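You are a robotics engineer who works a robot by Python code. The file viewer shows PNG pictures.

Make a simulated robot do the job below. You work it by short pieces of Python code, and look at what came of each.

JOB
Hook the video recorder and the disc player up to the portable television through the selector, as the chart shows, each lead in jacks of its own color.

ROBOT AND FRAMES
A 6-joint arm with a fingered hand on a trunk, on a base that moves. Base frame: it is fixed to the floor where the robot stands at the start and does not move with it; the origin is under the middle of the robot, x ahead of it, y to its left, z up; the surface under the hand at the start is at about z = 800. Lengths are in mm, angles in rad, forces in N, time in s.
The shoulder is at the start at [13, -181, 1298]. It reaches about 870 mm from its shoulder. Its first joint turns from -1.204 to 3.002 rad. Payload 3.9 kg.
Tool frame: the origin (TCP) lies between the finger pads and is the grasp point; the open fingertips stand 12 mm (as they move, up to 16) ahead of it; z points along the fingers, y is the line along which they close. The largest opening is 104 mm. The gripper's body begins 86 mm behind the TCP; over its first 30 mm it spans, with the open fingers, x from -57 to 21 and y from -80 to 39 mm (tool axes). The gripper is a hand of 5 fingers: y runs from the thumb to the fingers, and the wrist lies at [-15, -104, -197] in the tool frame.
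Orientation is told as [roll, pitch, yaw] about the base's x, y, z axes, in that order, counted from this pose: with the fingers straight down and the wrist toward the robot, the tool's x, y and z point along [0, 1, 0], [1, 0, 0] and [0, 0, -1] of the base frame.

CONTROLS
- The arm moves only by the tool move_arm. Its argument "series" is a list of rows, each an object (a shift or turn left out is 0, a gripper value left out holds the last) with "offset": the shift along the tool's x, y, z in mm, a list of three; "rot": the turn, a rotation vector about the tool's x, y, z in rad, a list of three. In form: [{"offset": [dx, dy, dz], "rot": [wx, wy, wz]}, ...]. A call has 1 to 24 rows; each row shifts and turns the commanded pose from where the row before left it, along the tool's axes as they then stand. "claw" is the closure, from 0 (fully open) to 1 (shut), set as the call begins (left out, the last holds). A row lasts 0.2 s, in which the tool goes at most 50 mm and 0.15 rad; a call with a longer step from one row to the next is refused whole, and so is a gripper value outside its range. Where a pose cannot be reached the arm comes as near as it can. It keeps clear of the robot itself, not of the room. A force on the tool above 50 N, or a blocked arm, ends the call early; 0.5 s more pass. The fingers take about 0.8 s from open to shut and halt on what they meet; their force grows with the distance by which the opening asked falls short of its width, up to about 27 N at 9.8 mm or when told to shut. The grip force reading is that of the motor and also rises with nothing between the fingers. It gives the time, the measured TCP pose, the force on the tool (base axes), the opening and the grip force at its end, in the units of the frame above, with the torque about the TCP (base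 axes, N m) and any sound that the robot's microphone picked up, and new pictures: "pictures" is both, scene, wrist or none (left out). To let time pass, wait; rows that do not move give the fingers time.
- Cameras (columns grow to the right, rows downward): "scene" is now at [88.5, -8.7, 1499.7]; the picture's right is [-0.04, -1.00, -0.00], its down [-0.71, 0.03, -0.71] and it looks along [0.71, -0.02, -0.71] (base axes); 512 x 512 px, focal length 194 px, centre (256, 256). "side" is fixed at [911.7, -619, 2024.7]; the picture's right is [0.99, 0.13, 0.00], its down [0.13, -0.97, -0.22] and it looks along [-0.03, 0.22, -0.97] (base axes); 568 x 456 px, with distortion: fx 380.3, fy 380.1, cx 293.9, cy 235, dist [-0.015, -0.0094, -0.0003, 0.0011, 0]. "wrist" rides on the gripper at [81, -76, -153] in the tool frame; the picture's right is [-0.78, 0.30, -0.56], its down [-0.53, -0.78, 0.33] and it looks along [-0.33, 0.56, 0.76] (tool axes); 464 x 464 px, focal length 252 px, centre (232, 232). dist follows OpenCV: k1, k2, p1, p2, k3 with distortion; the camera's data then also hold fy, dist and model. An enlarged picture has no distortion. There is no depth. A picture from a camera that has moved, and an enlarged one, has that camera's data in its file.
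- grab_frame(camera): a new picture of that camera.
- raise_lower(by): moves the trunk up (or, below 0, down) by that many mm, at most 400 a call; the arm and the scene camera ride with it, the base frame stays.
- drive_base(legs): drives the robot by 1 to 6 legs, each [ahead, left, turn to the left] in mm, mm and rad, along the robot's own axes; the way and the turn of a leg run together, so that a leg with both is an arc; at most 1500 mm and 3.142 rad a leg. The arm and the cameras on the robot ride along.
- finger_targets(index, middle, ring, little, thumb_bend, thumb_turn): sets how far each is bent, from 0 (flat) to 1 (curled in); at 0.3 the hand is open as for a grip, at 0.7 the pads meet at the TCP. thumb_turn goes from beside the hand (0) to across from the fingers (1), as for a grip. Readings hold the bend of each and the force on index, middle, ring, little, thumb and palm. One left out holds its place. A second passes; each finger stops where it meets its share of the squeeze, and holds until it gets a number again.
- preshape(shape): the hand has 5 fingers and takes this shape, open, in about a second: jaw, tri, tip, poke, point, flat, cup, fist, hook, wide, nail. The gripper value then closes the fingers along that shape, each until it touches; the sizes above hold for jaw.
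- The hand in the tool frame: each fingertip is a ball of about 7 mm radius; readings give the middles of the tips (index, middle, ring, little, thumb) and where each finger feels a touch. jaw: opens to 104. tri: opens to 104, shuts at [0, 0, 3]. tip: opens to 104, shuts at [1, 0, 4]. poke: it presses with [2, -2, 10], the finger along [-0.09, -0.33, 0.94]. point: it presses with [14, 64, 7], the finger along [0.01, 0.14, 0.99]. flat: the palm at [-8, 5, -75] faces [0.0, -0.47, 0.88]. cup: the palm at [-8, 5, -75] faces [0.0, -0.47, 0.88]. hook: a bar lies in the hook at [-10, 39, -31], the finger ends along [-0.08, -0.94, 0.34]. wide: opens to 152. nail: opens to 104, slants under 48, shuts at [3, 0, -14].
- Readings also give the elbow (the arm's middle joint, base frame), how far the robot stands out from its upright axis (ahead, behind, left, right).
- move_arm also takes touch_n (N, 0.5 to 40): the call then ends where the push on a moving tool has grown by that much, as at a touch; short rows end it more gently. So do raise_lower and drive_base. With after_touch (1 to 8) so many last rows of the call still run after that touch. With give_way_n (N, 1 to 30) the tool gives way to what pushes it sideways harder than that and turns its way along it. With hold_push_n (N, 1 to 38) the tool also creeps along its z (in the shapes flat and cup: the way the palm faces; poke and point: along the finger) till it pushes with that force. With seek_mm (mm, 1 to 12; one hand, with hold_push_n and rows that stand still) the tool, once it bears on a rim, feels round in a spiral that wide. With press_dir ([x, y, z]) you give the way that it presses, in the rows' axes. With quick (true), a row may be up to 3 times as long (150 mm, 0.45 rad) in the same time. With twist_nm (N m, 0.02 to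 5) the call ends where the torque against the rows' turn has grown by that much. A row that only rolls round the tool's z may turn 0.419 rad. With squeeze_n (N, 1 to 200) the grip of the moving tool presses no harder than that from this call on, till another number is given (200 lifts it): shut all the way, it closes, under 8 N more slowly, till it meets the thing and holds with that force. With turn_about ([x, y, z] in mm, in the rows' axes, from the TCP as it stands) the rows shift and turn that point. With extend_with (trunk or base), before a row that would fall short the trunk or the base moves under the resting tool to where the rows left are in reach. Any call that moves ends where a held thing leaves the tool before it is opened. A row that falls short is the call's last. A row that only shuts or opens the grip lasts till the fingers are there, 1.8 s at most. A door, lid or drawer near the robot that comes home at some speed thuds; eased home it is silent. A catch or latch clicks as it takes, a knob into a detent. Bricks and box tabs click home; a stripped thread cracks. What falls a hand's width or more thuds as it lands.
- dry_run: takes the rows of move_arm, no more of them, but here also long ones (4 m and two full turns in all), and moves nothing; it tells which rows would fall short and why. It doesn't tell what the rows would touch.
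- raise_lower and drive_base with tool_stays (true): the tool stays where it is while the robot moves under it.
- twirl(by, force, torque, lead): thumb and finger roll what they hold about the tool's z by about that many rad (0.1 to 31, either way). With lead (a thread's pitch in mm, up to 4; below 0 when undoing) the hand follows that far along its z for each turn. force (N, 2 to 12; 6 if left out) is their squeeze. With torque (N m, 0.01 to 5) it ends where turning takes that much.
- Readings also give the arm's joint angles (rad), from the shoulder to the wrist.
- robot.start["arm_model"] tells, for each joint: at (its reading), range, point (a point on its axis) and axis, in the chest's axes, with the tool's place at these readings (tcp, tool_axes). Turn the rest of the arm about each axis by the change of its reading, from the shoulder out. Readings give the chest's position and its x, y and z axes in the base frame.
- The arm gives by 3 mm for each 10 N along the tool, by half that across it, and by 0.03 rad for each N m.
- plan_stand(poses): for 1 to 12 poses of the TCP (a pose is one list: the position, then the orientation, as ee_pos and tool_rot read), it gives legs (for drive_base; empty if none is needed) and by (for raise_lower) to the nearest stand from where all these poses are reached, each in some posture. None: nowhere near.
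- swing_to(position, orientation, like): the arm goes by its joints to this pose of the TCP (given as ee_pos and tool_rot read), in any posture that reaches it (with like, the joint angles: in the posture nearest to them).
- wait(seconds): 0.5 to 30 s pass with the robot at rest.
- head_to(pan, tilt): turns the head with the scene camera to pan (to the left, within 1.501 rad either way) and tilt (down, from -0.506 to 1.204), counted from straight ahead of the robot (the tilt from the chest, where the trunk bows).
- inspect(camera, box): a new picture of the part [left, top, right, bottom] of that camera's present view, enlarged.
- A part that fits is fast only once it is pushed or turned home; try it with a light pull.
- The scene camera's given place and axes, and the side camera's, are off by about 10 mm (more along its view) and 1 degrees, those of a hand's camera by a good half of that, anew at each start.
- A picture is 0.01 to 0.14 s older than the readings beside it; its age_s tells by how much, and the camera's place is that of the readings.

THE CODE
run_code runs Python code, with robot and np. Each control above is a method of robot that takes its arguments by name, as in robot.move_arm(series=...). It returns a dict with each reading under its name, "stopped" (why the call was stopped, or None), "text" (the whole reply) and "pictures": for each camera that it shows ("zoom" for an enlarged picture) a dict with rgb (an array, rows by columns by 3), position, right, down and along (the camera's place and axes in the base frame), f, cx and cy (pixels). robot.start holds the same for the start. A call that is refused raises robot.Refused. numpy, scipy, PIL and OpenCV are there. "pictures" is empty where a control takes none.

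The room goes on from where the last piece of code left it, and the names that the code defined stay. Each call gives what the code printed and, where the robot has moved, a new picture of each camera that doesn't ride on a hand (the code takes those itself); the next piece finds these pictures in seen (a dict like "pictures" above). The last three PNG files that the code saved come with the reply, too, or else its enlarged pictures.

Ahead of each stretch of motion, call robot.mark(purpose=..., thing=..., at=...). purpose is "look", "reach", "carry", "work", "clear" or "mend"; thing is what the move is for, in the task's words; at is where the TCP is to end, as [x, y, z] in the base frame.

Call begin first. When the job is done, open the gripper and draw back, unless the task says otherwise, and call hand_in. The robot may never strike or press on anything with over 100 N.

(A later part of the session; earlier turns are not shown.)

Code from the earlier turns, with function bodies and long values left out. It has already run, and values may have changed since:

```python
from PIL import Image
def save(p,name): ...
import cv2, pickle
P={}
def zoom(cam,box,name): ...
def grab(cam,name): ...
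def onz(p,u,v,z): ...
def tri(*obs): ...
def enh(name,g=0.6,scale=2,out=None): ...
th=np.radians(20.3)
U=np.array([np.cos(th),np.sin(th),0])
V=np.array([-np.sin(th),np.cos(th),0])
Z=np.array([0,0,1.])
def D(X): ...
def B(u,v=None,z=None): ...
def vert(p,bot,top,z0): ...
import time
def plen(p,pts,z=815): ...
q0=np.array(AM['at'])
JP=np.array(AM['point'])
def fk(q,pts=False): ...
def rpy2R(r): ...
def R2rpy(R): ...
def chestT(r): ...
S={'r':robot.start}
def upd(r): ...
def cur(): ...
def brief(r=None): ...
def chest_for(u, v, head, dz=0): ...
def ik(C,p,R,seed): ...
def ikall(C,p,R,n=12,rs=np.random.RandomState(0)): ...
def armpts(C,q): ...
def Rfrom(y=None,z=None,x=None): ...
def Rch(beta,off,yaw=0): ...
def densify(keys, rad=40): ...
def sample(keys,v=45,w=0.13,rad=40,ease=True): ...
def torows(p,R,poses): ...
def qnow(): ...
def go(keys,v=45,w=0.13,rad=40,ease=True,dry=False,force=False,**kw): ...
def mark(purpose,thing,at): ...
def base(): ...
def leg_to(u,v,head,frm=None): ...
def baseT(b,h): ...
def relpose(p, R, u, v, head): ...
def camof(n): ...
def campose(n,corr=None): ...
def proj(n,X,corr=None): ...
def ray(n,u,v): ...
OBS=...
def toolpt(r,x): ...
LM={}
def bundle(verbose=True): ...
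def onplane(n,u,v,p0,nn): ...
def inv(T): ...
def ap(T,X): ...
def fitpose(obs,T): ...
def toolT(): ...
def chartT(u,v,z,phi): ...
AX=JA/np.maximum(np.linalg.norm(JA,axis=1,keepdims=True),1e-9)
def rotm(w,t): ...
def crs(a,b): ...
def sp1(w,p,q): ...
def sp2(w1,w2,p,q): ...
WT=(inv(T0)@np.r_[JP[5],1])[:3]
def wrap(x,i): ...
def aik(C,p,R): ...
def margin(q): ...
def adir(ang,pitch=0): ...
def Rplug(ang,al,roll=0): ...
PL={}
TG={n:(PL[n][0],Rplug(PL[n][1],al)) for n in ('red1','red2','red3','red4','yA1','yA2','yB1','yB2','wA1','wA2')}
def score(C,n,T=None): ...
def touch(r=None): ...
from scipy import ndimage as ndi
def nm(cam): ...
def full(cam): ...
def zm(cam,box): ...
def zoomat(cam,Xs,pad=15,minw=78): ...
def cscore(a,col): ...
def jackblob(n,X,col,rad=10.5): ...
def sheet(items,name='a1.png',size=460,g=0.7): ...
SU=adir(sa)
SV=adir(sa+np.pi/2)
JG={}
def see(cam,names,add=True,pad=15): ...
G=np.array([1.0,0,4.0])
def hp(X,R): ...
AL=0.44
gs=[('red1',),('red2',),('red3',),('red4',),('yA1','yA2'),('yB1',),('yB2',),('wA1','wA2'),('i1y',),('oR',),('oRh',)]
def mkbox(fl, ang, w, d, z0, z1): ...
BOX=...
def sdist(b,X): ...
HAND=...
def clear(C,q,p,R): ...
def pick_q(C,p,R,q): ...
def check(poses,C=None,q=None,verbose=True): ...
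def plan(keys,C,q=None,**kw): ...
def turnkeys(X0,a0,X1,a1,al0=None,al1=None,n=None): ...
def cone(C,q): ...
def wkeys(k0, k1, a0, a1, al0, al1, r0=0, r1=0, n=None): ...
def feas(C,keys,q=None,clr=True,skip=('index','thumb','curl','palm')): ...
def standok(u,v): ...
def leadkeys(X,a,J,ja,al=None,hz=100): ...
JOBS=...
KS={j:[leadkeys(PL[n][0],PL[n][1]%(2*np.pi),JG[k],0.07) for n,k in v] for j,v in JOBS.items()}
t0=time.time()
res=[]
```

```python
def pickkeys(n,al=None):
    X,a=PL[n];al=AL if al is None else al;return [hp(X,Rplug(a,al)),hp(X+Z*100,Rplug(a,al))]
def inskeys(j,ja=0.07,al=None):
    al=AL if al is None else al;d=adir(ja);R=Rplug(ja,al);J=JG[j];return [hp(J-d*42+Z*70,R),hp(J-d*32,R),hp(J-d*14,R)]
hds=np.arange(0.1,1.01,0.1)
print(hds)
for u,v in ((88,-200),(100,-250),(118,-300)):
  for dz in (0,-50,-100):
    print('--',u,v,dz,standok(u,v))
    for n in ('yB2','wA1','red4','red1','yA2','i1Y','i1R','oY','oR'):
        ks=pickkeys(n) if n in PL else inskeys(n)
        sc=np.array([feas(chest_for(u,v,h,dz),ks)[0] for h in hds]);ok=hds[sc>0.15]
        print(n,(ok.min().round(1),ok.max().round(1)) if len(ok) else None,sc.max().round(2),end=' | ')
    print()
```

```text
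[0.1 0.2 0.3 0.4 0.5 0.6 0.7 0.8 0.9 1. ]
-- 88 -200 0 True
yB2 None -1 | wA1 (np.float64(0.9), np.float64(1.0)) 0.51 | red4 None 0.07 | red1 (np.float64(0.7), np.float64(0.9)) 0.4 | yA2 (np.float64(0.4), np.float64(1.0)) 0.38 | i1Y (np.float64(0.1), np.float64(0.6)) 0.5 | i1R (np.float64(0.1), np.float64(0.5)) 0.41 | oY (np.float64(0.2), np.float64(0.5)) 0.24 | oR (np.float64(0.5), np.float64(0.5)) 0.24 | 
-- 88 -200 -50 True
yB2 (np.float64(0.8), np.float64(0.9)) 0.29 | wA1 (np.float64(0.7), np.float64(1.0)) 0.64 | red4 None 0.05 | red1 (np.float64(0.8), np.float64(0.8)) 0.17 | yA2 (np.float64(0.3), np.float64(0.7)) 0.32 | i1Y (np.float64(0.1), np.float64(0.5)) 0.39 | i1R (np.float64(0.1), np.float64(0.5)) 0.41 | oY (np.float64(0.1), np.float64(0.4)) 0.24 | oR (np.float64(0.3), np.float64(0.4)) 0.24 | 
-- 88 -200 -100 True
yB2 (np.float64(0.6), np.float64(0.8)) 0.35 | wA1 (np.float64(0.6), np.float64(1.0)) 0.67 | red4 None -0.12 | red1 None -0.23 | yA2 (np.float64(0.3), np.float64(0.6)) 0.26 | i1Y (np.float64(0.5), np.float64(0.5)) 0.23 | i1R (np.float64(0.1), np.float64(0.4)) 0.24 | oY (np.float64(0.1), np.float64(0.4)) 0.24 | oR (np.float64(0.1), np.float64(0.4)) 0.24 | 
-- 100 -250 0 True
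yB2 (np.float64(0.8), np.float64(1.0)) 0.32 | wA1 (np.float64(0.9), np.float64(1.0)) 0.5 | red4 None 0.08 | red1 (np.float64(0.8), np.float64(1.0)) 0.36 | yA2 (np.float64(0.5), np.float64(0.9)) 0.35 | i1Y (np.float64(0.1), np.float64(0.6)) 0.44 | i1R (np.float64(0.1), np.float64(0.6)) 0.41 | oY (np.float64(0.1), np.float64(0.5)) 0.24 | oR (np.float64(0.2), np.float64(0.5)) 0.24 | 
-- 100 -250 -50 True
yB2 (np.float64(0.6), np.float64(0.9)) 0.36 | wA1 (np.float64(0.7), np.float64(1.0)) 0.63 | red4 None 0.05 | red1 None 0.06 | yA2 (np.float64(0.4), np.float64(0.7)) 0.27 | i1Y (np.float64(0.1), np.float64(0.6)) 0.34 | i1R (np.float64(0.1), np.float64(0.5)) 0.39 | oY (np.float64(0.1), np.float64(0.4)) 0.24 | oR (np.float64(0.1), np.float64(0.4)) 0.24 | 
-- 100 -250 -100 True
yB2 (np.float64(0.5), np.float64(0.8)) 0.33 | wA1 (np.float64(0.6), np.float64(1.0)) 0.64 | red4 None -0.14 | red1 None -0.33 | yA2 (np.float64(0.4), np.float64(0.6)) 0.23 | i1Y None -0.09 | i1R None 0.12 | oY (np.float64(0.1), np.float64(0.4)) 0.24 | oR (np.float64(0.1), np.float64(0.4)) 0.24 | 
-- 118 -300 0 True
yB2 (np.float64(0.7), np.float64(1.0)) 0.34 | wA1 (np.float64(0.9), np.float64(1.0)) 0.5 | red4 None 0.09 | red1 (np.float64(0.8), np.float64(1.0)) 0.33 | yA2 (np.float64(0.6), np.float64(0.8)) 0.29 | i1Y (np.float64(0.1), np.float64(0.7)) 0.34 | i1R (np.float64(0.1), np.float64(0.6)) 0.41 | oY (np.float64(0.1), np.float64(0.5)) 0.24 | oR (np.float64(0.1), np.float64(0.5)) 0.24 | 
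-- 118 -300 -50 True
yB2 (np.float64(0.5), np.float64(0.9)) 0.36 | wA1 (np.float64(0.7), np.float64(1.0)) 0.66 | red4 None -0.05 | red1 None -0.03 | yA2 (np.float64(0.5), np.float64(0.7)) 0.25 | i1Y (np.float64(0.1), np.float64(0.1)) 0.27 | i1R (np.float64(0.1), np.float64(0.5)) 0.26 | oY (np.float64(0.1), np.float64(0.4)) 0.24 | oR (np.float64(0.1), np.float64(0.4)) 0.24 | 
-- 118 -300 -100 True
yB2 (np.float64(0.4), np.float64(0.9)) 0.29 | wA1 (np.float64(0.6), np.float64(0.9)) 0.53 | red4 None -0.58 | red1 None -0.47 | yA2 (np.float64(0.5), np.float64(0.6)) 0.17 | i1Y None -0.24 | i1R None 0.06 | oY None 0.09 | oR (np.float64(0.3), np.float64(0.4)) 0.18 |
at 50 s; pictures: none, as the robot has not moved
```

```python
def drive(u,v,hd,**kw):
    r=upd(robot.drive_base(legs=[leg_to(u,v,hd)],**kw));print('base',D(base()[0])[:2].round(),round(base()[1]-th,3),r['stopped']);return r
def go(keys,v=45,w=0.13,rad=40,ease=True,dry=False,force=False,chk=True,**kw):
    p,R=cur();poses=sample([(p,R)]+[(k[0],k[1]) for k in keys],v,w,rad,ease)
    if dry: return check(poses)
    if chk:
        e,Q,wst=check(poses,verbose=False)
        hit=[x for x in wst if x[1][0]<0 and x[0][0] not in ('index','curl','thumb')]
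        if (e>3 or hit) and not force:
            check(poses);raise Exception('path refused by my check')
    rows=torows(p,R,poses);nc=int(np.ceil(len(rows)/24));k=int(np.ceil(len(rows)/nc))
    for i in range(0,len(rows),k):
        r=upd(robot.move_arm(series=rows[i:i+k],**kw));kw.pop('claw',None)
        if r['stopped']: print('STOPPED',r['stopped'][:70]);break
    return r
X,a=PL['yB2']
mark('reach','yellow lead',X)
drive(100,-250,0.62)
r=upd(robot.raise_lower(by=-50));brief();print(r['chest position'],r['chest axes'])
go([hp(X+Z*100,Rplug(a-0.3,AL*0.8)),hp(X+Z*45,Rplug(a,AL))],dry=True)
```

```text
base [  99. -248.] 0.626 None
t 52.5 stop None D [ 710.2 -288.7  927.6] rpy [-0.001, 0.007, 0.449] F [ 0.9  0.1 -1. ] M [0.02, 0.02, 0.01] gap 92.8 ff [0.0, 0.0, 0.0, 0.0, 0.0, 0.1] q [0.236, 0.48, 0.0, 1.988, 0.14, -1.637, 0.616]
[170.7, -216.9, 1246.8] [[0.5544, 0.8317, -0.032], [-0.832, 0.5547, 0.0029], [0.0202, 0.025, 0.9995]]
n 11 err 0 margin 0.39 maxdq 0.21 end [ 0.63  0.62  0.    0.95  1.26 -1.57 -0.81] | clear [('upper-rec', 29, 0)]
at 53 s; pictures: scene, side
```

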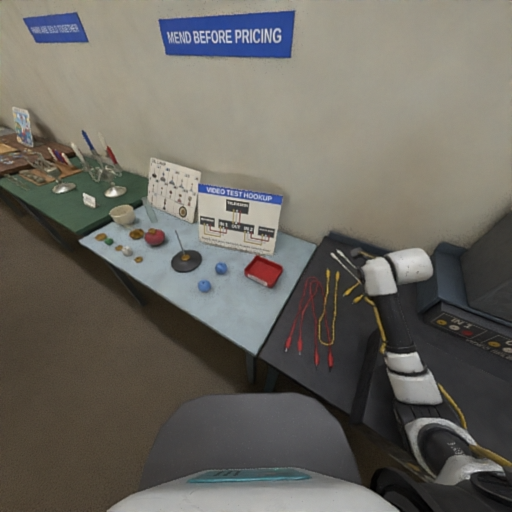

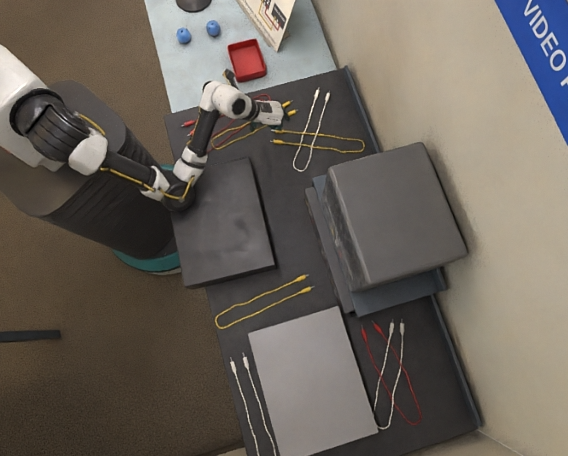

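```python
go([hp(X+Z*100,Rplug(a-0.3,AL*0.8)),hp(X+Z*42,Rplug(a,AL))],claw=0.72);brief();print(S['r']['fingertips'])
n1=zoomat('wrist',[X,toolpt(S['r'],G)],pad=45);n2=full('wrist')
sheet([(n1,[proj(n1,X),(*proj(n1,X+27*adir(a)),(255,0,255))]),(n2,[])],size=600)
```

```text
t 57.8 stop None D [ 725.6 -292.9  850. ] rpy [0.437, -0.001, 1.629] F [-0.6  0.  -0.1] M [-0.03, -0.02, 0.03] gap 25.3 ff [0.0, 0.0, 0.0, 0.1, 0.0, 0.1] q [0.569, 0.691, 0.0, 1.108, 1.34, -1.606, -0.712]
[[0.0, 21.1, 4.4], [-9.2, -4.7, -47.7], [-25.5, -6.1, -54.3], [-34.9, -7.5, -62.8], [-0.1, -23.1, 4.3]]
at 58 s; pictures: scene, side, a1.png
```

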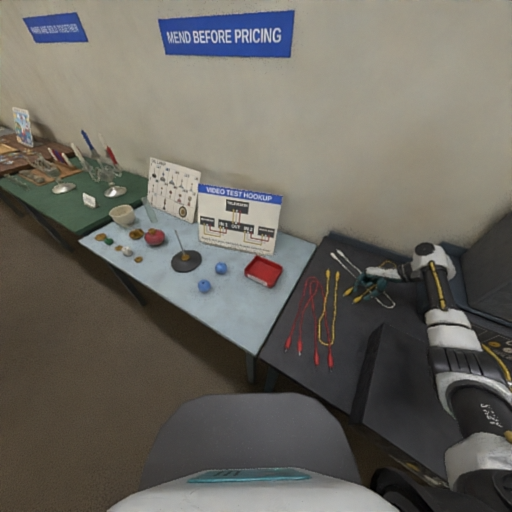

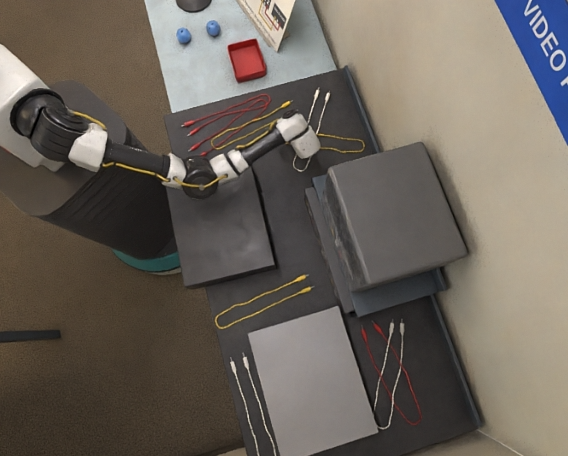

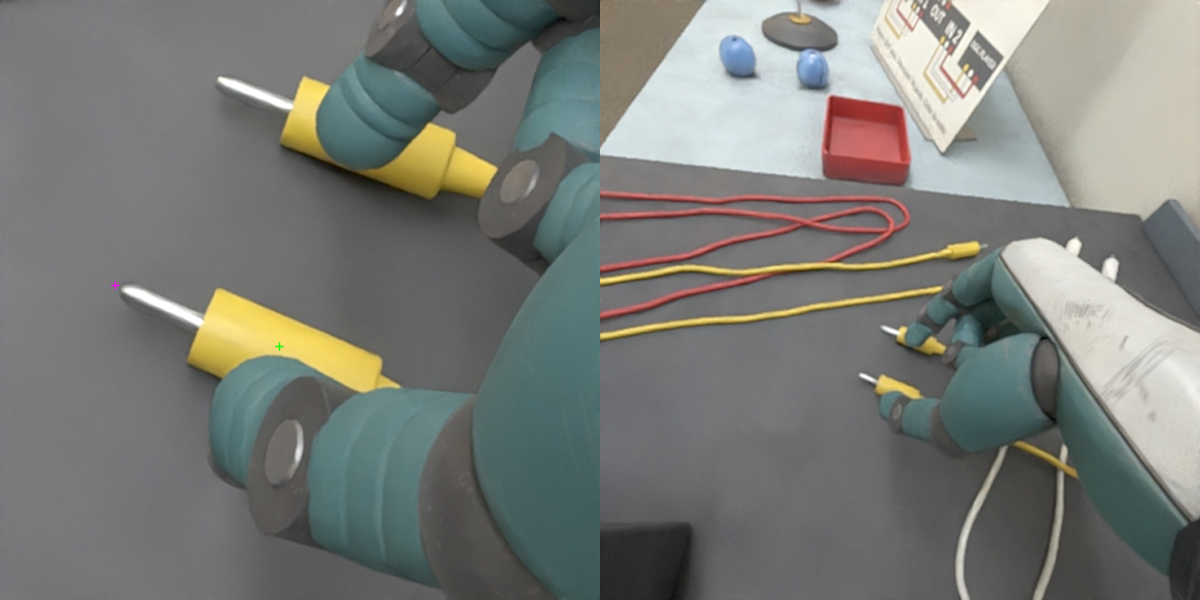

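```python
k=600/464
pts={n:onz(n1,x/k,y/k,806.5) for n,(x,y) in dict(tip=(119,289),f1=(219,289),f2=(188,364),r1=(381,357),tip2=(216,82),g1=(305,76),g2=(281,145),h1=(455,131),h2=(433,198)).items()}
fc=(pts['f1']+pts['f2'])/2
print('pin',np.linalg.norm(pts['tip']-fc),'dia',np.linalg.norm(pts['f1']-pts['f2']),'body',np.linalg.norm(pts['f1']-pts['r1']),'| 2:',np.linalg.norm(pts['tip2']-(pts['g1']+pts['g2'])/2),np.linalg.norm(pts['g1']-pts['g2']),np.linalg.norm(pts['g1']-pts['h1']))
PIN,BODY,RAD=13.0,28.0,6.0
def ring(c,a,r,m=20):
    e=crs(a,Z);e/=np.linalg.norm(e);f=crs(a,e);t=np.linspace(0,2*np.pi,m,endpoint=False)[:,None];return c+r*(np.cos(t)*e+np.sin(t)*f)
def hull(n,pts): 
    uv=proj(n,pts).astype('float32');return cv2.convexHull(uv)[:,0]
def plugpolys(n,F,a):
    # F: middle of the body's front face; a: unit vector toward the tip
    body=hull(n,np.vstack([ring(F,a,RAD),ring(F-BODY*a,a,RAD)]))
    rel=hull(n,np.vstack([ring(F-BODY*a,a,3.8),ring(F-(BODY+8)*a,a,2.6)]))
    pin=hull(n,np.vstack([ring(F,a,1.6),ring(F+(PIN-1.2)*a,a,1.6),ring(F+PIN*a,a,0.5)]))
    return body,rel,pin
def maps(n,col):
    a=cv2.GaussianBlur(np.asarray(P[n]['rgb']).astype('float32'),(0,0),0.8);R_,G_,B_=a[...,0],a[...,1],a[...,2]
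    teal=((G_-R_)>10)&((B_-R_)>8)
    if col=='y': s=np.clip(((np.minimum(R_,G_*1.25)-B_)-40)/20,-1,1)
    elif col=='r': s=np.clip(((R_-np.maximum(G_,B_))-40)/20,-1,1)
    else: s=np.clip((a.min(-1)-125)/25,-1,1)
    s=np.where(ndi.binary_dilation(teal,iterations=2),0,s)
    lum=a.mean(-1);sat=a.max(-1)-a.min(-1);bg=ndi.median_filter(lum[::4,::4],15);bg=cv2.resize(bg,lum.shape[::-1])
    pin=np.clip((np.abs(lum-bg)-12)/15,-1,1)*(sat<35)*(~teal)
    return s.astype('float32'),pin.astype('float32')
def polysum(cs,poly):
    # integral of the map inside a convex polygon, from row-wise cumulative sums
    H,W=cs.shape;p=np.vstack([poly,poly[:1]]).astype(float);tot=0
    L=np.linalg.norm(np.diff(p,axis=0),axis=1);c=np.r_[0,np.cumsum(L)];t=np.unique(np.r_[np.arange(0,c[-1],0.7),c])
    x=np.interp(t,c,p[:,0]);y=np.interp(t,c,p[:,1]);xm=(x[1:]+x[:-1])/2;ym=(y[1:]+y[:-1])/2
    sg=np.sign(np.sum(xm*np.diff(y)))
    return sg*np.sum(ndi.map_coordinates(cs,[ym-0.5,xm],order=1,mode='nearest')*np.diff(y))
from scipy.optimize import minimize
def fitplug(views,col,par,x0,steps,wpin=1.5,prior=None):
    # par(x)->(F,a)
    CS=[]
    for n in views:
        s,pin=maps(n,col);o,R=campose(n);F,_=par(np.array(x0,float));sc=(P[n]['f']/((F-o)@R[:,2]))**2
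        cum=lambda m:np.hstack([np.zeros((m.shape[0],1)),np.cumsum(m,1)]);CS.append((n,cum(s),cum(pin),sc))
    def cost(x):
        F,a=par(x);c=0
        for n,cs,cp,sc in CS:
            b,r_,p_=plugpolys(n,F,a);c-=(polysum(cs,b)+0.5*polysum(cs,r_)+wpin*polysum(cp,p_))/sc
        return c+(prior(x) if prior else 0)
    x=np.array(x0,float)
    for sc_ in (1,0.3):
        s=minimize(cost,x,method='Nelder-Mead',options=dict(initial_simplex=np.vstack([x,x+np.diag(steps)*sc_]),xatol=0.01,fatol=0.02,maxfev=500));x=s.x
    return x,-s.fun
def overlay(items,name='a1.png',size=500,g=0.7):
    ims=[]
    for n,plugs,marks in items:
        a=(np.asarray(P[n]['rgb']).astype(float)/255)**g*255;k=size/a.shape[0]
        a=cv2.resize(a.astype('uint8'),None,fx=k,fy=k,interpolation=cv2.INTER_CUBIC)
        for F,ax in plugs:
            for poly in plugpolys(n,F,ax)[::2]: cv2.polylines(a,[np.round(poly*k*16-8).astype('int32')],True,(0,255,255),1,cv2.LINE_AA,4)
        for m in marks:
            col=m[2] if len(m)>2 else (0,255,0);x,y=int(round(m[0]*k*16-8)),int(round(m[1]*k*16-8))
            cv2.line(a,(x-80,y),(x+80,y),col,1,cv2.LINE_AA,4);cv2.line(a,(x,y-80),(x,y+80),col,1,cv2.LINE_AA,4)
        ims.append(a[:size])
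    Image.fromarray(np.hstack(ims)).save(name)
ZP=806.5;GB=15.0
def lying(views,col,X,a,z=None):
    z=ZP if z is None else z;F0=X+GB*adir(a);F0[2]=z
    par=lambda x:(F0+x[0]*U+x[1]*V,adir(a+x[2]/50))
    x,s=fitplug(views,col,par,[0,0,0],[3,3,5]);F,ax=par(x);return F-GB*ax,a+x[2]/50,s
n3=zoomat('scene',[X],pad=10)
X1,a1,s=lying([n1],'y',X,a);print(D(X1),np.degrees(a1),s)
X3,a3,s=lying([n3],'y',X,a);print(D(X3),np.degrees(a3),s)
overlay([(n1,[(X1+GB*adir(a1),adir(a1))],[]),(n3,[(X1+GB*adir(a1),adir(a1))],[])])
```

```text
pin 14.213958245780669 dia 12.747482447715534 body 27.216522539860335 | 2: 13.912863750313695 13.991263672985559 27.426106745657048
[ 726.22 -294.1   806.5 ] 160.922246747179 233.91745379309572
[ 726.03 -293.52  806.5 ] 159.38311284681166 417.4591751993451
at 58 s; pictures: a1.png
```

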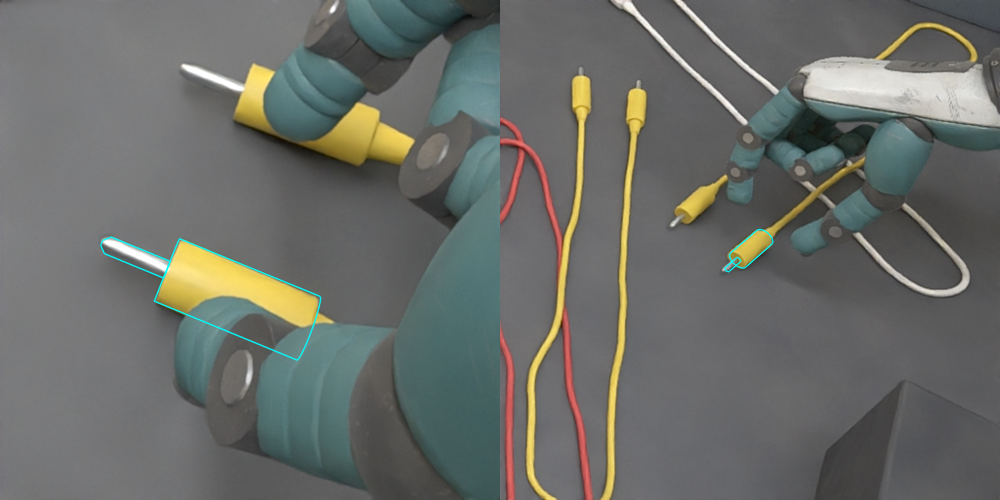

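```python
PIN,BODY,RAD=14.0,27.2,6.2
X1,a1,s=lying([n1,n3],'y',X,a);print(D(X1),np.degrees(a1))
Rg=Rplug(a1,AL)
def atz(X,z): Y=np.array(X,float);Y[2]=z;return Y
go([hp(atz(X1,822),Rg),hp(atz(X1,816),Rg)],v=15,claw=0.78);brief()
r=go([hp(atz(X1,803),Rg)],v=2.5,ease=False,touch_n=2.5);brief();print(touch(),r['fingertips'],'G',D(toolpt(r,G)))
n1=zoomat('wrist',[X1],pad=45);n3=zoomat('scene',[X1],pad=10)
overlay([(n1,[],[]),(n3,[],[])])
```

```text
[ 726.4 -294.   806.5] 160.9428049891158
t 58.9 stop None D [ 729.6 -294.6  819.7] rpy [0.444, 0.0, 1.592] F [-0.4  0.8 -0.4] M [-0.01, -0.01, -0.01] gap 23.1 ff [0.0, 0.0, 0.1, 0.1, 0.0, 0.0] q [0.592, 0.658, 0.0, 0.99, 1.304, -1.553, -0.777]
STOPPED stopped in row 5: the force on the tool changed by as much as was aske
t 60.5 stop stopped in row 5: the force on the tool changed by as much as was asked; the commanded pose now lies on the row's line, as far along as the tool got D [ 730.5 -293.1  812.2] rpy [0.442, 0.002, 1.592] F [-0.  -0.1  0.4] M [0.02, 0.02, -0.02] gap 23.4 ff [0.5, 0.1, 0.0, 0.1, 0.2, 0.0] q [0.602, 0.648, 0.0, 0.953, 1.29, -1.545, -0.805]
['touch: [[-4.7, 19.0, 11.6], -, -, -, -]'] [[0.2, 17.9, 4.5], [-7.6, -3.9, -47.0], [-25.5, -6.1, -54.3], [-34.9, -7.5, -62.8], [1.5, -20.3, 3.0]] G [ 728.   -292.28  809.01]
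at 60 s; pictures: scene, side, a1.png
```

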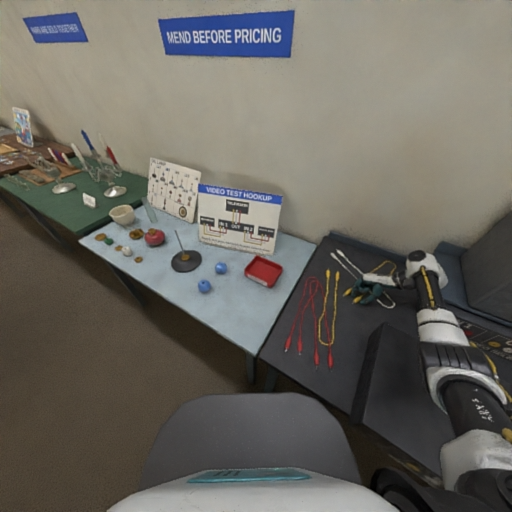

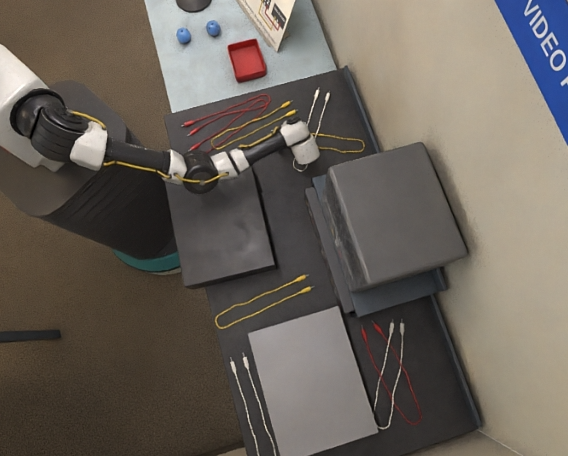

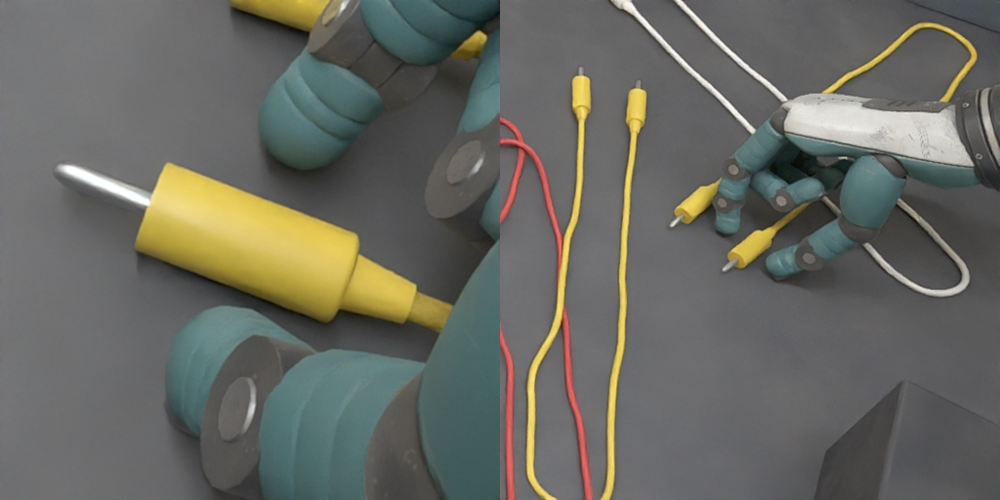

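```python
r=upd(robot.move_arm(series=[{}],claw=1.0));brief();print(touch(),r['fingertips'])
mark('carry','yellow lead',hp(JG['i1Y']-SU*GB,Rplug(0.07,AL))[0])
p,R=cur()
r=go([(p+Z*40,R)],v=10);brief();print(touch(),r['fingertips'])
Gw=toolpt(r,G)
n1=zoomat('wrist',[Gw],pad=45);n3=zoomat('scene',[Gw],pad=10)
overlay([(n1,[],[]),(n3,[],[])])
```

```text
t 61.2 stop None D [ 730.4 -292.9  812.6] rpy [0.442, 0.002, 1.592] F [-0.4  0.5  1. ] M [-0.03, 0.01, 0.01] gap 7.6 ff [1.0, 0.0, 0.0, 0.0, 1.7, 0.0] q [0.602, 0.648, 0.0, 0.955, 1.288, -1.545, -0.803]
['touch: [[1.3, 4.3, 6.5], -, -, -, [-2.8, -10.0, 8.0]]'] [[1.6, 9.8, 5.5], [-7.6, -3.9, -47.0], [-25.5, -6.1, -54.3], [-34.9, -7.5, -62.8], [-0.9, -13.6, 2.6]]
STOPPED stopped in row 4: the held thing left the tool; the commanded pose is 
t 62.5 stop stopped in row 4: the held thing left the tool; the commanded pose is now the measured one D [ 730.4 -292.8  828.8] rpy [0.442, 0.002, 1.592] F [-0.3 -0.1 -0.3] M [-0.01, 0.01, 0.0] gap 0.0 ff [0.0, 0.0, 0.0, 0.0, 0.0, 0.0] q [0.579, 0.672, 0.0, 1.035, 1.316, -1.564, -0.744]
[] [[2.2, 1.4, 2.7], [-8.4, -4.6, -47.8], [-25.0, -7.2, -55.7], [-36.3, -8.5, -62.4], [-1.3, -7.0, 3.2]]
at 63 s; pictures: scene, side, a1.png
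```

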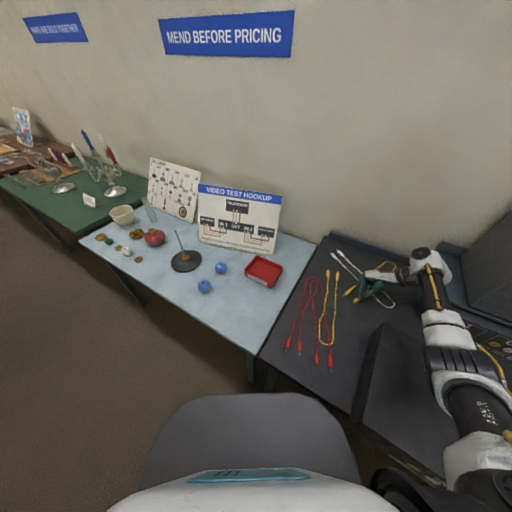

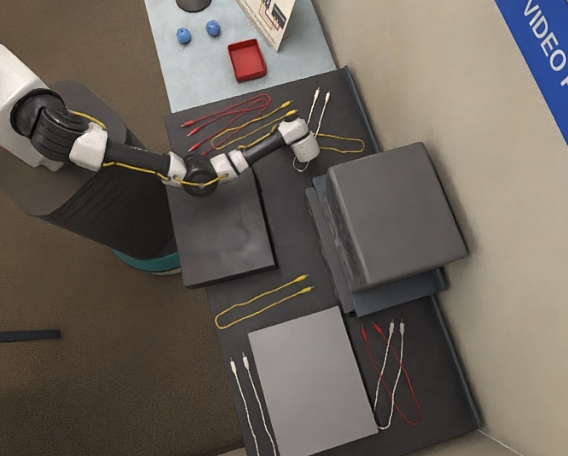

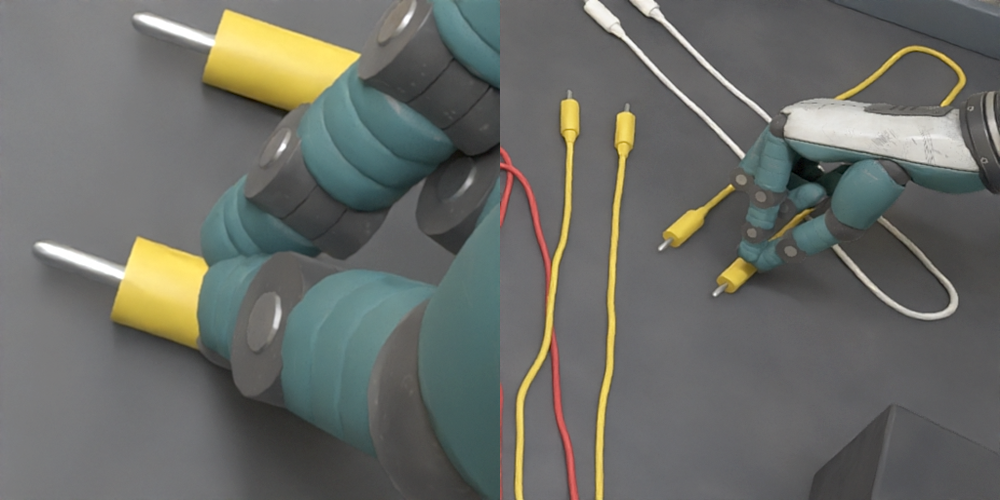

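```python
X1,a1,s=lying([n1,n3],'y',X1,a1);print(D(X1),np.degrees(a1),s)
mark('mend','yellow lead',X1)
Rg=Rplug(a1,0.0)
go([hp(atz(X1,826),Rplug(a1,AL*0.5)),hp(atz(X1,820),Rg)],v=15,w=0.1,claw=0.78);brief()
r=go([hp(atz(X1,802),Rg)],v=3,ease=False,touch_n=4);brief();print(touch(),r['fingertips'],'G',D(toolpt(r,G)))
r=upd(robot.move_arm(series=[{},{},{},{},{},{}],claw=1.0,hold_push_n=5));brief();print(touch(),r['fingertips'],'G',D(toolpt(r,G)),r['finger_force'])
n1=zoomat('wrist',[X1],pad=45);n3=zoomat('scene',[X1],pad=10)
overlay([(n1,[],[]),(n3,[],[])])
```

```text
[ 727.45 -293.6   806.5 ] 163.10436507712473 397.85445463474844
t 64.4 stop None D [ 727.6 -295.7  826. ] rpy [-0.005, -0.005, 1.625] F [ 0.2 -0.1 -0.8] M [0.02, 0.0, 0.0] gap 19.9 ff [0.0, 0.0, 0.0, 0.0, 0.1, 0.0] q [0.232, 0.726, 0.0, 1.573, 1.112, -1.25, -0.668]
STOPPED stopped in row 7: the force on the tool changed by as much as was aske
t 66.3 stop stopped in row 7: the force on the tool changed by as much as was asked; the commanded pose now lies on the row's line, as far along as the tool got D [ 729.5 -292.8  812.4] rpy [0.004, 0.005, 1.636] F [ 0.  -0.2  0.3] M [-0.01, 0.0, 0.02] gap 23.2 ff [0.0, 0.0, 0.0, 0.0, 0.0, 0.0] q [0.255, 0.695, 0.0, 1.518, 1.098, -1.258, -0.712]
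[] [[0.1, 17.4, 3.5], [-8.4, -4.6, -47.8], [-24.7, -6.1, -54.6], [-37.3, -8.2, -61.7], [0.0, -19.9, 2.8]] G [ 728.55 -292.52  808.4 ]
t 68.4 stop None D [ 729.4 -292.5  812.5] rpy [0.001, 0.001, 1.634] F [ 0.7 -0.5  4.8] M [0.02, -0.05, 0.02] gap 5.1 ff [25.7, 0.1, 0.0, 0.0, 26.0, 0.0] q [0.255, 0.693, 0.0, 1.518, 1.098, -1.255, -0.714]
['touch: [[0.9, 7.5, 5.6], -, -, -, [0.0, -5.0, 4.5]]'] [[1.2, 10.5, 3.2], [-7.7, -3.2, -57.7], [-24.5, -5.9, -64.8], [-35.8, -5.4, -70.2], [0.7, -9.5, 2.5]] G [ 728.45 -292.25  808.5 ] 27.7
at 68 s; pictures: scene, side, a1.png
```

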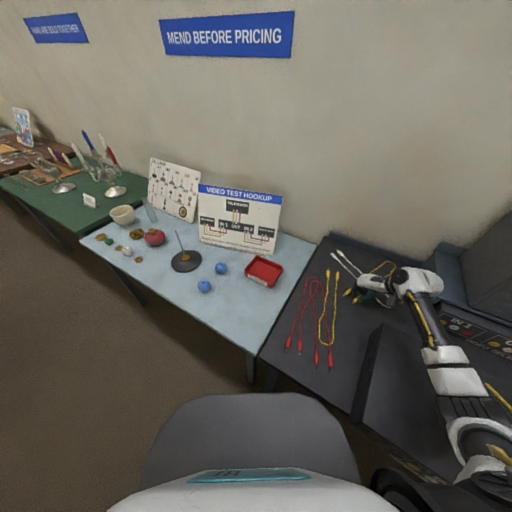

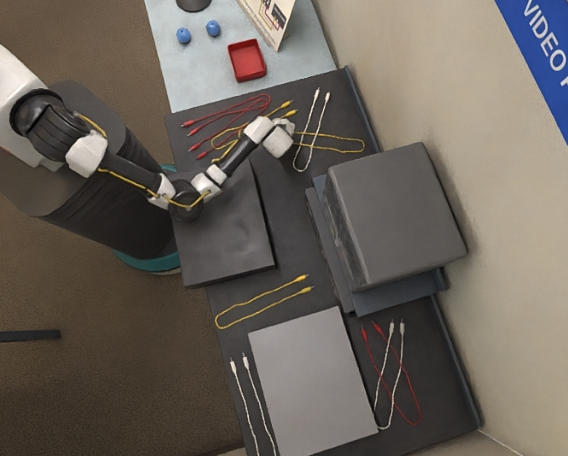

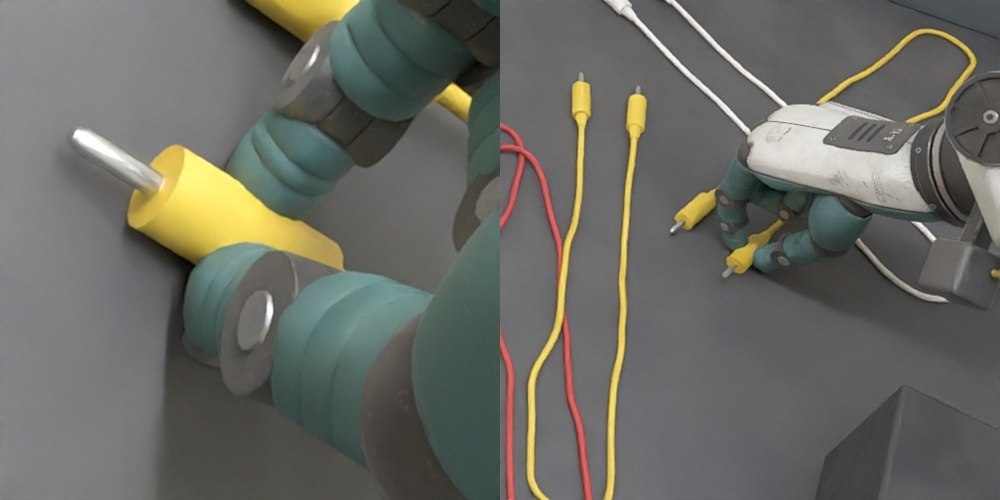

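```python
mark('carry','yellow lead',hp(JG['i1Y']-SU*GB,Rplug(0.07,AL))[0])
p,R=cur()
r=go([(p+Z*40,R)],v=8);brief();print(touch(),r['fingertips'])
Gw=toolpt(r,G)
n1=zoomat('wrist',[Gw],pad=45);n3=zoomat('scene',[Gw],pad=10)
overlay([(n1,[],[]),(n3,[],[])])
```

```text
t 69.9 stop None D [ 727.  -295.   850.9] rpy [0.005, 0.004, 1.636] F [-0.6 -0.7  0.7] M [0.01, 0.01, 0.01] gap 5.1 ff [23.1, 0.0, 0.1, 0.0, 23.9, 0.0] q [0.251, 0.764, 0.0, 1.613, 1.143, -1.297, -0.627]
['touch: [[1.0, 7.2, 4.6], -, -, -, [-0.3, -5.3, 4.4]]'] [[1.2, 10.5, 3.2], [-8.1, -1.4, -59.0], [-25.2, -4.4, -66.2], [-35.8, -5.4, -70.2], [0.7, -9.5, 2.5]]
at 70 s; pictures: scene, side, a1.png
```

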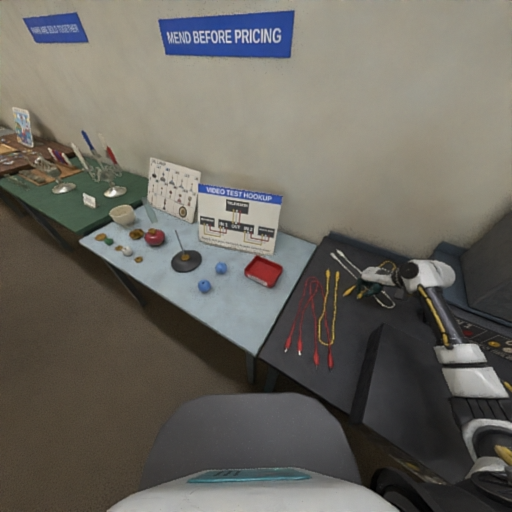

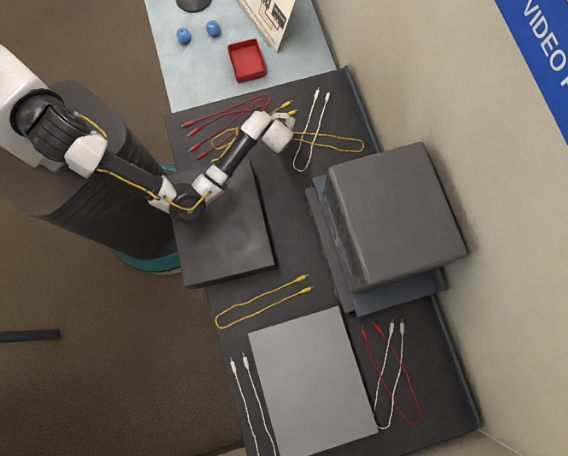

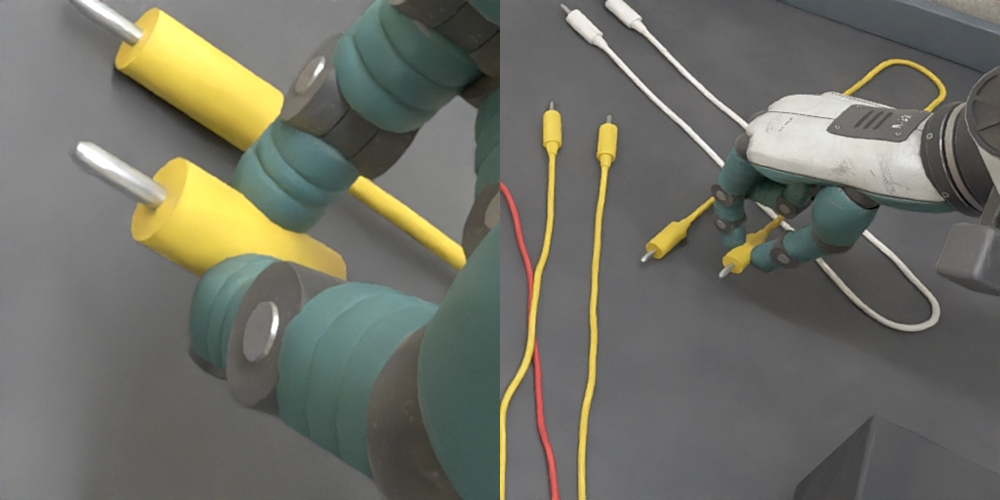

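```python
def held(views,col,al0=0.0,g0=None,verbose=True):
    p,R=cur();g0=np.array([1,0.5,6.0]) if g0 is None else g0
    def loc(x):
        al=al0+x[3]/40;ye=x[4]/40;a=np.array([np.cos(al)*np.cos(ye),np.sin(ye),np.sin(al)*np.cos(ye)])
        return g0+x[:3]+GB*a,a
    def par(x):
        F,a=loc(x);return p+R@F,R@a
    x,s=fitplug(views,col,par,np.zeros(5),[2,1.5,2,3,2],prior=lambda x:0.5*(x[1]/1.0)**2+0.3*(x[2]/1.5)**2)
    F,a=loc(x)
    if verbose: print('held: front',F.round(1),'tip',(F+PIN*a).round(1),'alpha',round(np.degrees(np.arctan2(a[2],a[0])),1),'yaw',round(np.degrees(np.arcsin(a[1])),1),'score',round(s))
    return F,a
Fh,ah=held([n1],'y');Fh,ah=held([n1,n3],'y')
p,R=cur();overlay([(n,[(p+R@Fh,R@ah)],[]) for n in (n1,n3)])
def tippose(T,ja,al,roll=0):
    # hand pose that puts the held plug's tip at T with the hand at heading ja and tilt al
    R=Rplug(ja,al,roll);return np.array(T,float)-R@(Fh+PIN*ah),R
J=JG['i1Y']
k0=(p+Z*70,R);k1=tippose(J-SU*25+Z*70,0.07,0.0)
keys=[k0]+wkeys(k0,k1,a1,0.07,0,0.0)+[tippose(J-SU*8,0.07,0)]
go(keys,dry=True);print([D(k[0]).round() for k in keys])
```

```text
held: front [14.5  1.   7.1] tip [28.5  0.7  6.6] alpha -1.8 yaw -1.2 score 179
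held: front [15.1  0.8  6.9] tip [29.1  0.9  7.5] alpha 2.3 yaw 0.4 score 514
 row 22 err 5.6 [ 722. -543.  909.]
n 25 err 5.6 margin 0.01 maxdq 0.14 end [ 0.19  0.8   0.    1.5   0.19 -1.96  1.93] | clear [('index-riser', 9, 17), ('curl-riser', 17, 15), ('thumb-sel', 19, 24), ('index-sel', 21, 24), ('index-tv', 24, 19)]
[array([ 727., -295.,  921.]), array([ 761., -312.,  921.]), array([ 787., -340.,  920.]), array([ 804., -376.,  919.]), array([ 809., -417.,  918.]), array([ 802., -458.,  918.]), array([ 782., -496.,  917.]), array([ 753., -525.,  916.]), array([ 717., -544.,  915.]), array([ 734., -543.,  845.])]
at 70 s; pictures: a1.png
```

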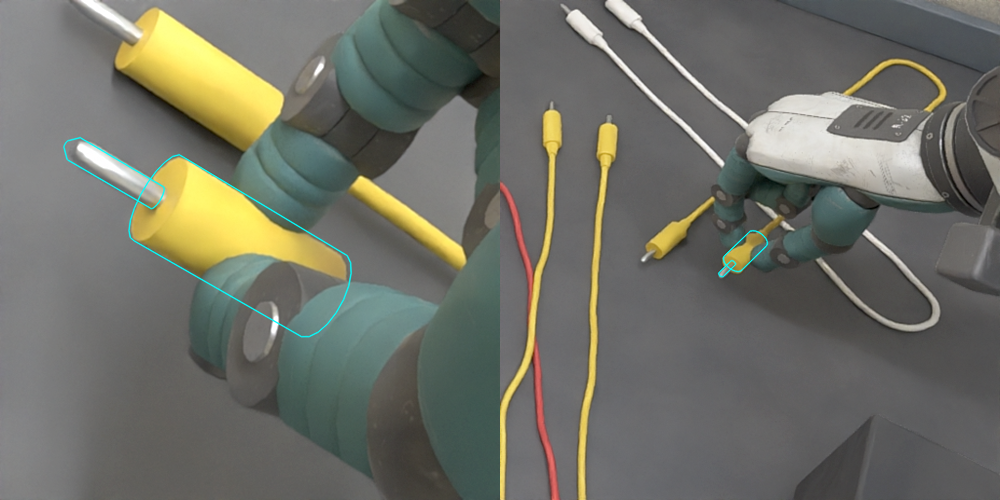

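```python
C=chestT(S['r'])
for al in (0,0.1):
  for roll in (-0.3,-0.15,0,0.15,0.3):
    o=[]
    for T in (J-SU*25+Z*60,J-SU*8,J+SU*14):
        k=tippose(T,0.07,al,roll);so=[s for s in aik(C,*k) if s[5]<0];o.append(round(max(so,key=margin)[5],2) if so else None)
    cl=sorted(clear(C,so[0],*k).items(),key=lambda x:x[1])[:3] if so else []
    print(al,roll,o,[(a[0]+'-'+a[1],int(d)) for a,d in cl],'y',D(k[1][:,1]))
```

```text
0 -0.3 [np.float64(-1.26), None, np.float64(-1.99)] [('index-sel', 0), ('thumb-sel', 3), ('palm-sel', 14)] y [ 0.07 -0.95  0.3 ]
0 -0.15 [np.float64(-1.22), None, np.float64(-1.98)] [('index-sel', 0), ('thumb-sel', 0), ('palm-sel', 13)] y [ 0.07 -0.99  0.15]
0 0 [np.float64(-1.2), np.float64(-1.96), np.float64(-1.93)] [('thumb-sel', -2), ('index-sel', 0), ('palm-sel', 11)] y [ 0.07 -1.    0.  ]
0 0.15 [np.float64(-1.22), np.float64(-1.84), np.float64(-1.84)] [('thumb-sel', -2), ('index-sel', 0), ('palm-sel', 7)] y [ 0.07 -0.99 -0.15]
0 0.3 [np.float64(-1.37), np.float64(-1.69), np.float64(-1.73)] [('thumb-sel', -2), ('index-sel', 0), ('palm-sel', 1)] y [ 0.07 -0.95 -0.3 ]
0.1 -0.3 [np.float64(-1.29), np.float64(-2.0), np.float64(-1.95)] [('index-sel', 3), ('thumb-sel', 5), ('palm-sel', 15)] y [ 0.07 -0.95  0.3 ]
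0.1 -0.15 [np.float64(-1.26), np.float64(-1.97), np.float64(-1.93)] [('thumb-sel', 3), ('index-sel', 3), ('palm-sel', 15)] y [ 0.07 -0.99  0.15]
0.1 0 [np.float64(-1.26), np.float64(-1.89), np.float64(-1.87)] [('thumb-sel', 1), ('index-sel', 3), ('palm-sel', 12)] y [ 0.07 -1.    0.  ]
0.1 0.15 [np.float64(-1.36), np.float64(-1.75), np.float64(-1.77)] [('thumb-sel', 1), ('index-sel', 3), ('palm-sel', 9)] y [ 0.07 -0.99 -0.15]
0.1 0.3 [None, np.float64(-1.56), np.float64(-1.63)] [('thumb-sel', 1), ('index-sel', 3), ('palm-sel', 5)] y [ 0.07 -0.95 -0.3 ]
at 70 s; pictures: none, as the robot has not moved
```

```python
al,ro=0.1,0.12
k0=(p+Z*50,R);k1=tippose(B(735,-470,885),0.07,al,ro)
keys=[k0]+wkeys(k0,k1,a1,0.07,0,al,0,ro)+[tippose(J-SU*22+Z*12,0.07,al,ro),tippose(J-SU*9,0.07,al,ro)]
e,Q,w_=go(keys,dry=True);print([D(k[0]).round() for k in keys],min(cone(C,q) for q in Q))
```

```text
row 22 err 3.3 [ 712. -470.  889.]
n 26 err 3.3 margin 0.01 maxdq 0.16 end [ 0.02  0.93  0.    1.59  0.43 -1.78  2.13] | clear [('index-riser', 21, 18), ('curl-riser', 23, 17), ('thumb-sel', 24, 25), ('index-sel', 26, 25), ('palm-sel', 29, 25)]
[array([ 727., -295.,  901.]), array([ 754., -307.,  900.]), array([ 772., -327.,  898.]), array([ 783., -353.,  896.]), array([ 784., -382.,  895.]), array([ 775., -411.,  893.]), array([ 758., -437.,  892.]), array([ 734., -458.,  891.]), array([ 705., -472.,  890.]), array([ 719., -545.,  855.]), array([ 732., -544.,  843.])] 0.299840011355226
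at 70 s; pictures: none, as the robot has not moved
```

```python
k1=tippose(B(740,-480,895),0.07,0.28,ro)
keys=[k0]+wkeys(k0,k1,a1,0.07,0,0.28,0,ro)+[tippose(J-SU*22+Z*12,0.07,0.14,ro),tippose(J-SU*9,0.07,al,ro)]
e,Q,w_=go(keys,dry=True)
if e<1:
    mark('carry','yellow lead',keys[-1][0])
    go(keys,v=35);brief();print(touch())
    p,R=cur();Gw=toolpt(S['r'],G)
    n1=zoomat('wrist',[Gw,J],pad=25);n3=zoomat('scene',[Gw,J],pad=10)
    Fh,ah=held([n1,n3],'y')
    overlay([(n,[(p+R@Fh,R@ah)],[proj(n,J)]) for n in (n1,n3)],size=600)
```

```text
n 26 err 0 margin 0.13 maxdq 0.16 end [ 0.02  0.93  0.    1.59  0.43 -1.78  2.13] | clear [('thumb-sel', 24, 25), ('index-sel', 26, 25), ('curl-rec', 27, 23), ('index-riser', 28, 18), ('palm-sel', 29, 25)]
STOPPED stopped in row 13: the held thing left the tool; the commanded pose is
t 76.3 stop stopped in row 13: the held thing left the tool; the commanded pose is now the measured one D [ 725.7 -541.8  847.1] rpy [0.121, 0.121, -1.151] F [ 1.6  0.3 -0.7] M [-0.01, 0.04, -0.03] gap 0.0 ff [0.0, 0.0, 0.0, 0.1, 0.2, 0.1] q [-0.033, 0.948, 0.0, 1.632, 0.447, -1.756, 2.19]
[]
held: front [24.3  5.2 24.7] tip [35.3 -1.3 18.9] alpha -27.8 yaw -27.6 score 172
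at 76 s; pictures: scene, side, a1.png
```

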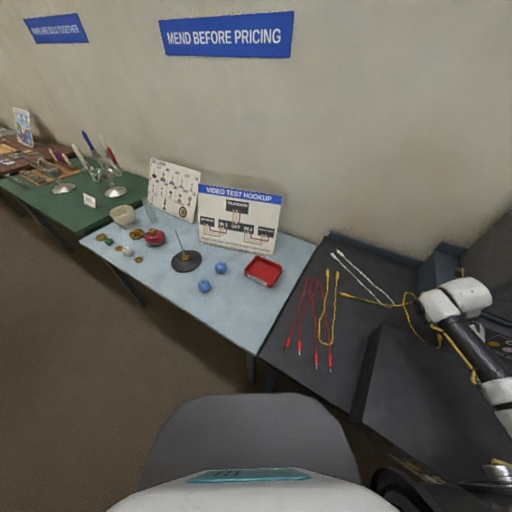

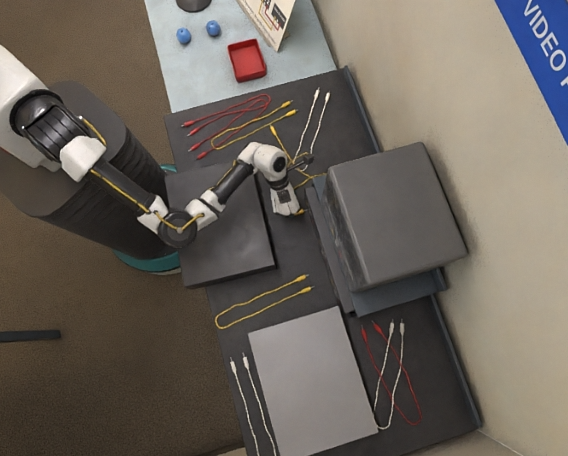

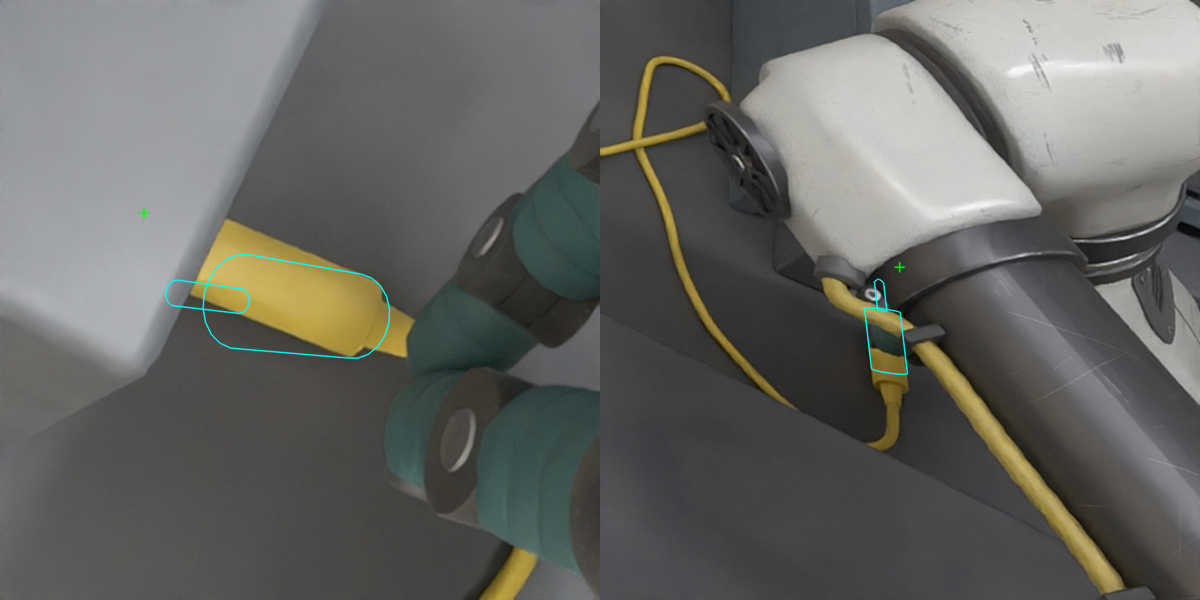

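```python
X1,a1,s=lying([n1],'y',B(745,-540,806.5),0.0);print(D(X1),np.degrees(a1),s)
mark('mend','yellow lead',X1)
r=upd(robot.preshape(shape='nail'));print(r['fingertips'],r['bend'],r['finger_gap'])
go([hp(atz(X1,850)-SU*5,Rplug(a1,0.35))],v=15,w=0.1,claw=0.76);brief()
r=upd(robot.wait(seconds=0.5));print(r['fingertips'],r['bend'],r['finger_gap'])
Gw=toolpt(r,[2,0,-10])
n1=zoomat('wrist',[Gw,X1],pad=45);n3=zoomat('side',[Gw],pad=10);n4=zoomat('scene',[Gw],pad=10)
X1,a1,s=lying([n1],'y',X1,a1);print(D(X1),np.degrees(a1),s)
overlay([(n1,[(X1+GB*adir(a1),adir(a1))],[]),(n3,[],[]),(n4,[],[])],size=480)
```

```text
[ 741.06 -554.52  806.5 ] 9.737443452436906 292.3151239811465
[[-0.3, 51.6, 4.4], [-8.7, -3.9, -46.7], [-24.7, -6.5, -56.1], [-36.2, -7.2, -63.3], [0.0, -54.8, 2.7]] [0.35, 0.93, 0.96, 0.97, 0.33, 0.98] 93.0
t 78.9 stop None D [ 734.2 -556.7  853.5] rpy [0.351, -0.002, -1.049] F [ 0.4  0.3 -0.3] M [0.02, -0.05, 0.0] gap 29.6 ff [0.0, 0.0, 0.0, 0.0, 0.0, 0.0] q [-0.279, 1.033, 0.0, 1.754, 0.278, -1.541, 2.403]
[[1.8, 17.8, -14.2], [-7.3, -4.6, -47.3], [-24.7, -6.5, -56.1], [-36.1, -7.9, -61.2], [1.3, -19.5, -14.9]] [0.71, 0.93, 0.95, 0.96, 0.5, 1.0] 25.2
[ 744.17 -563.08  806.5 ] -2.4243133632141634 372.752835877918
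at 79 s; pictures: scene, side, a1.png
```

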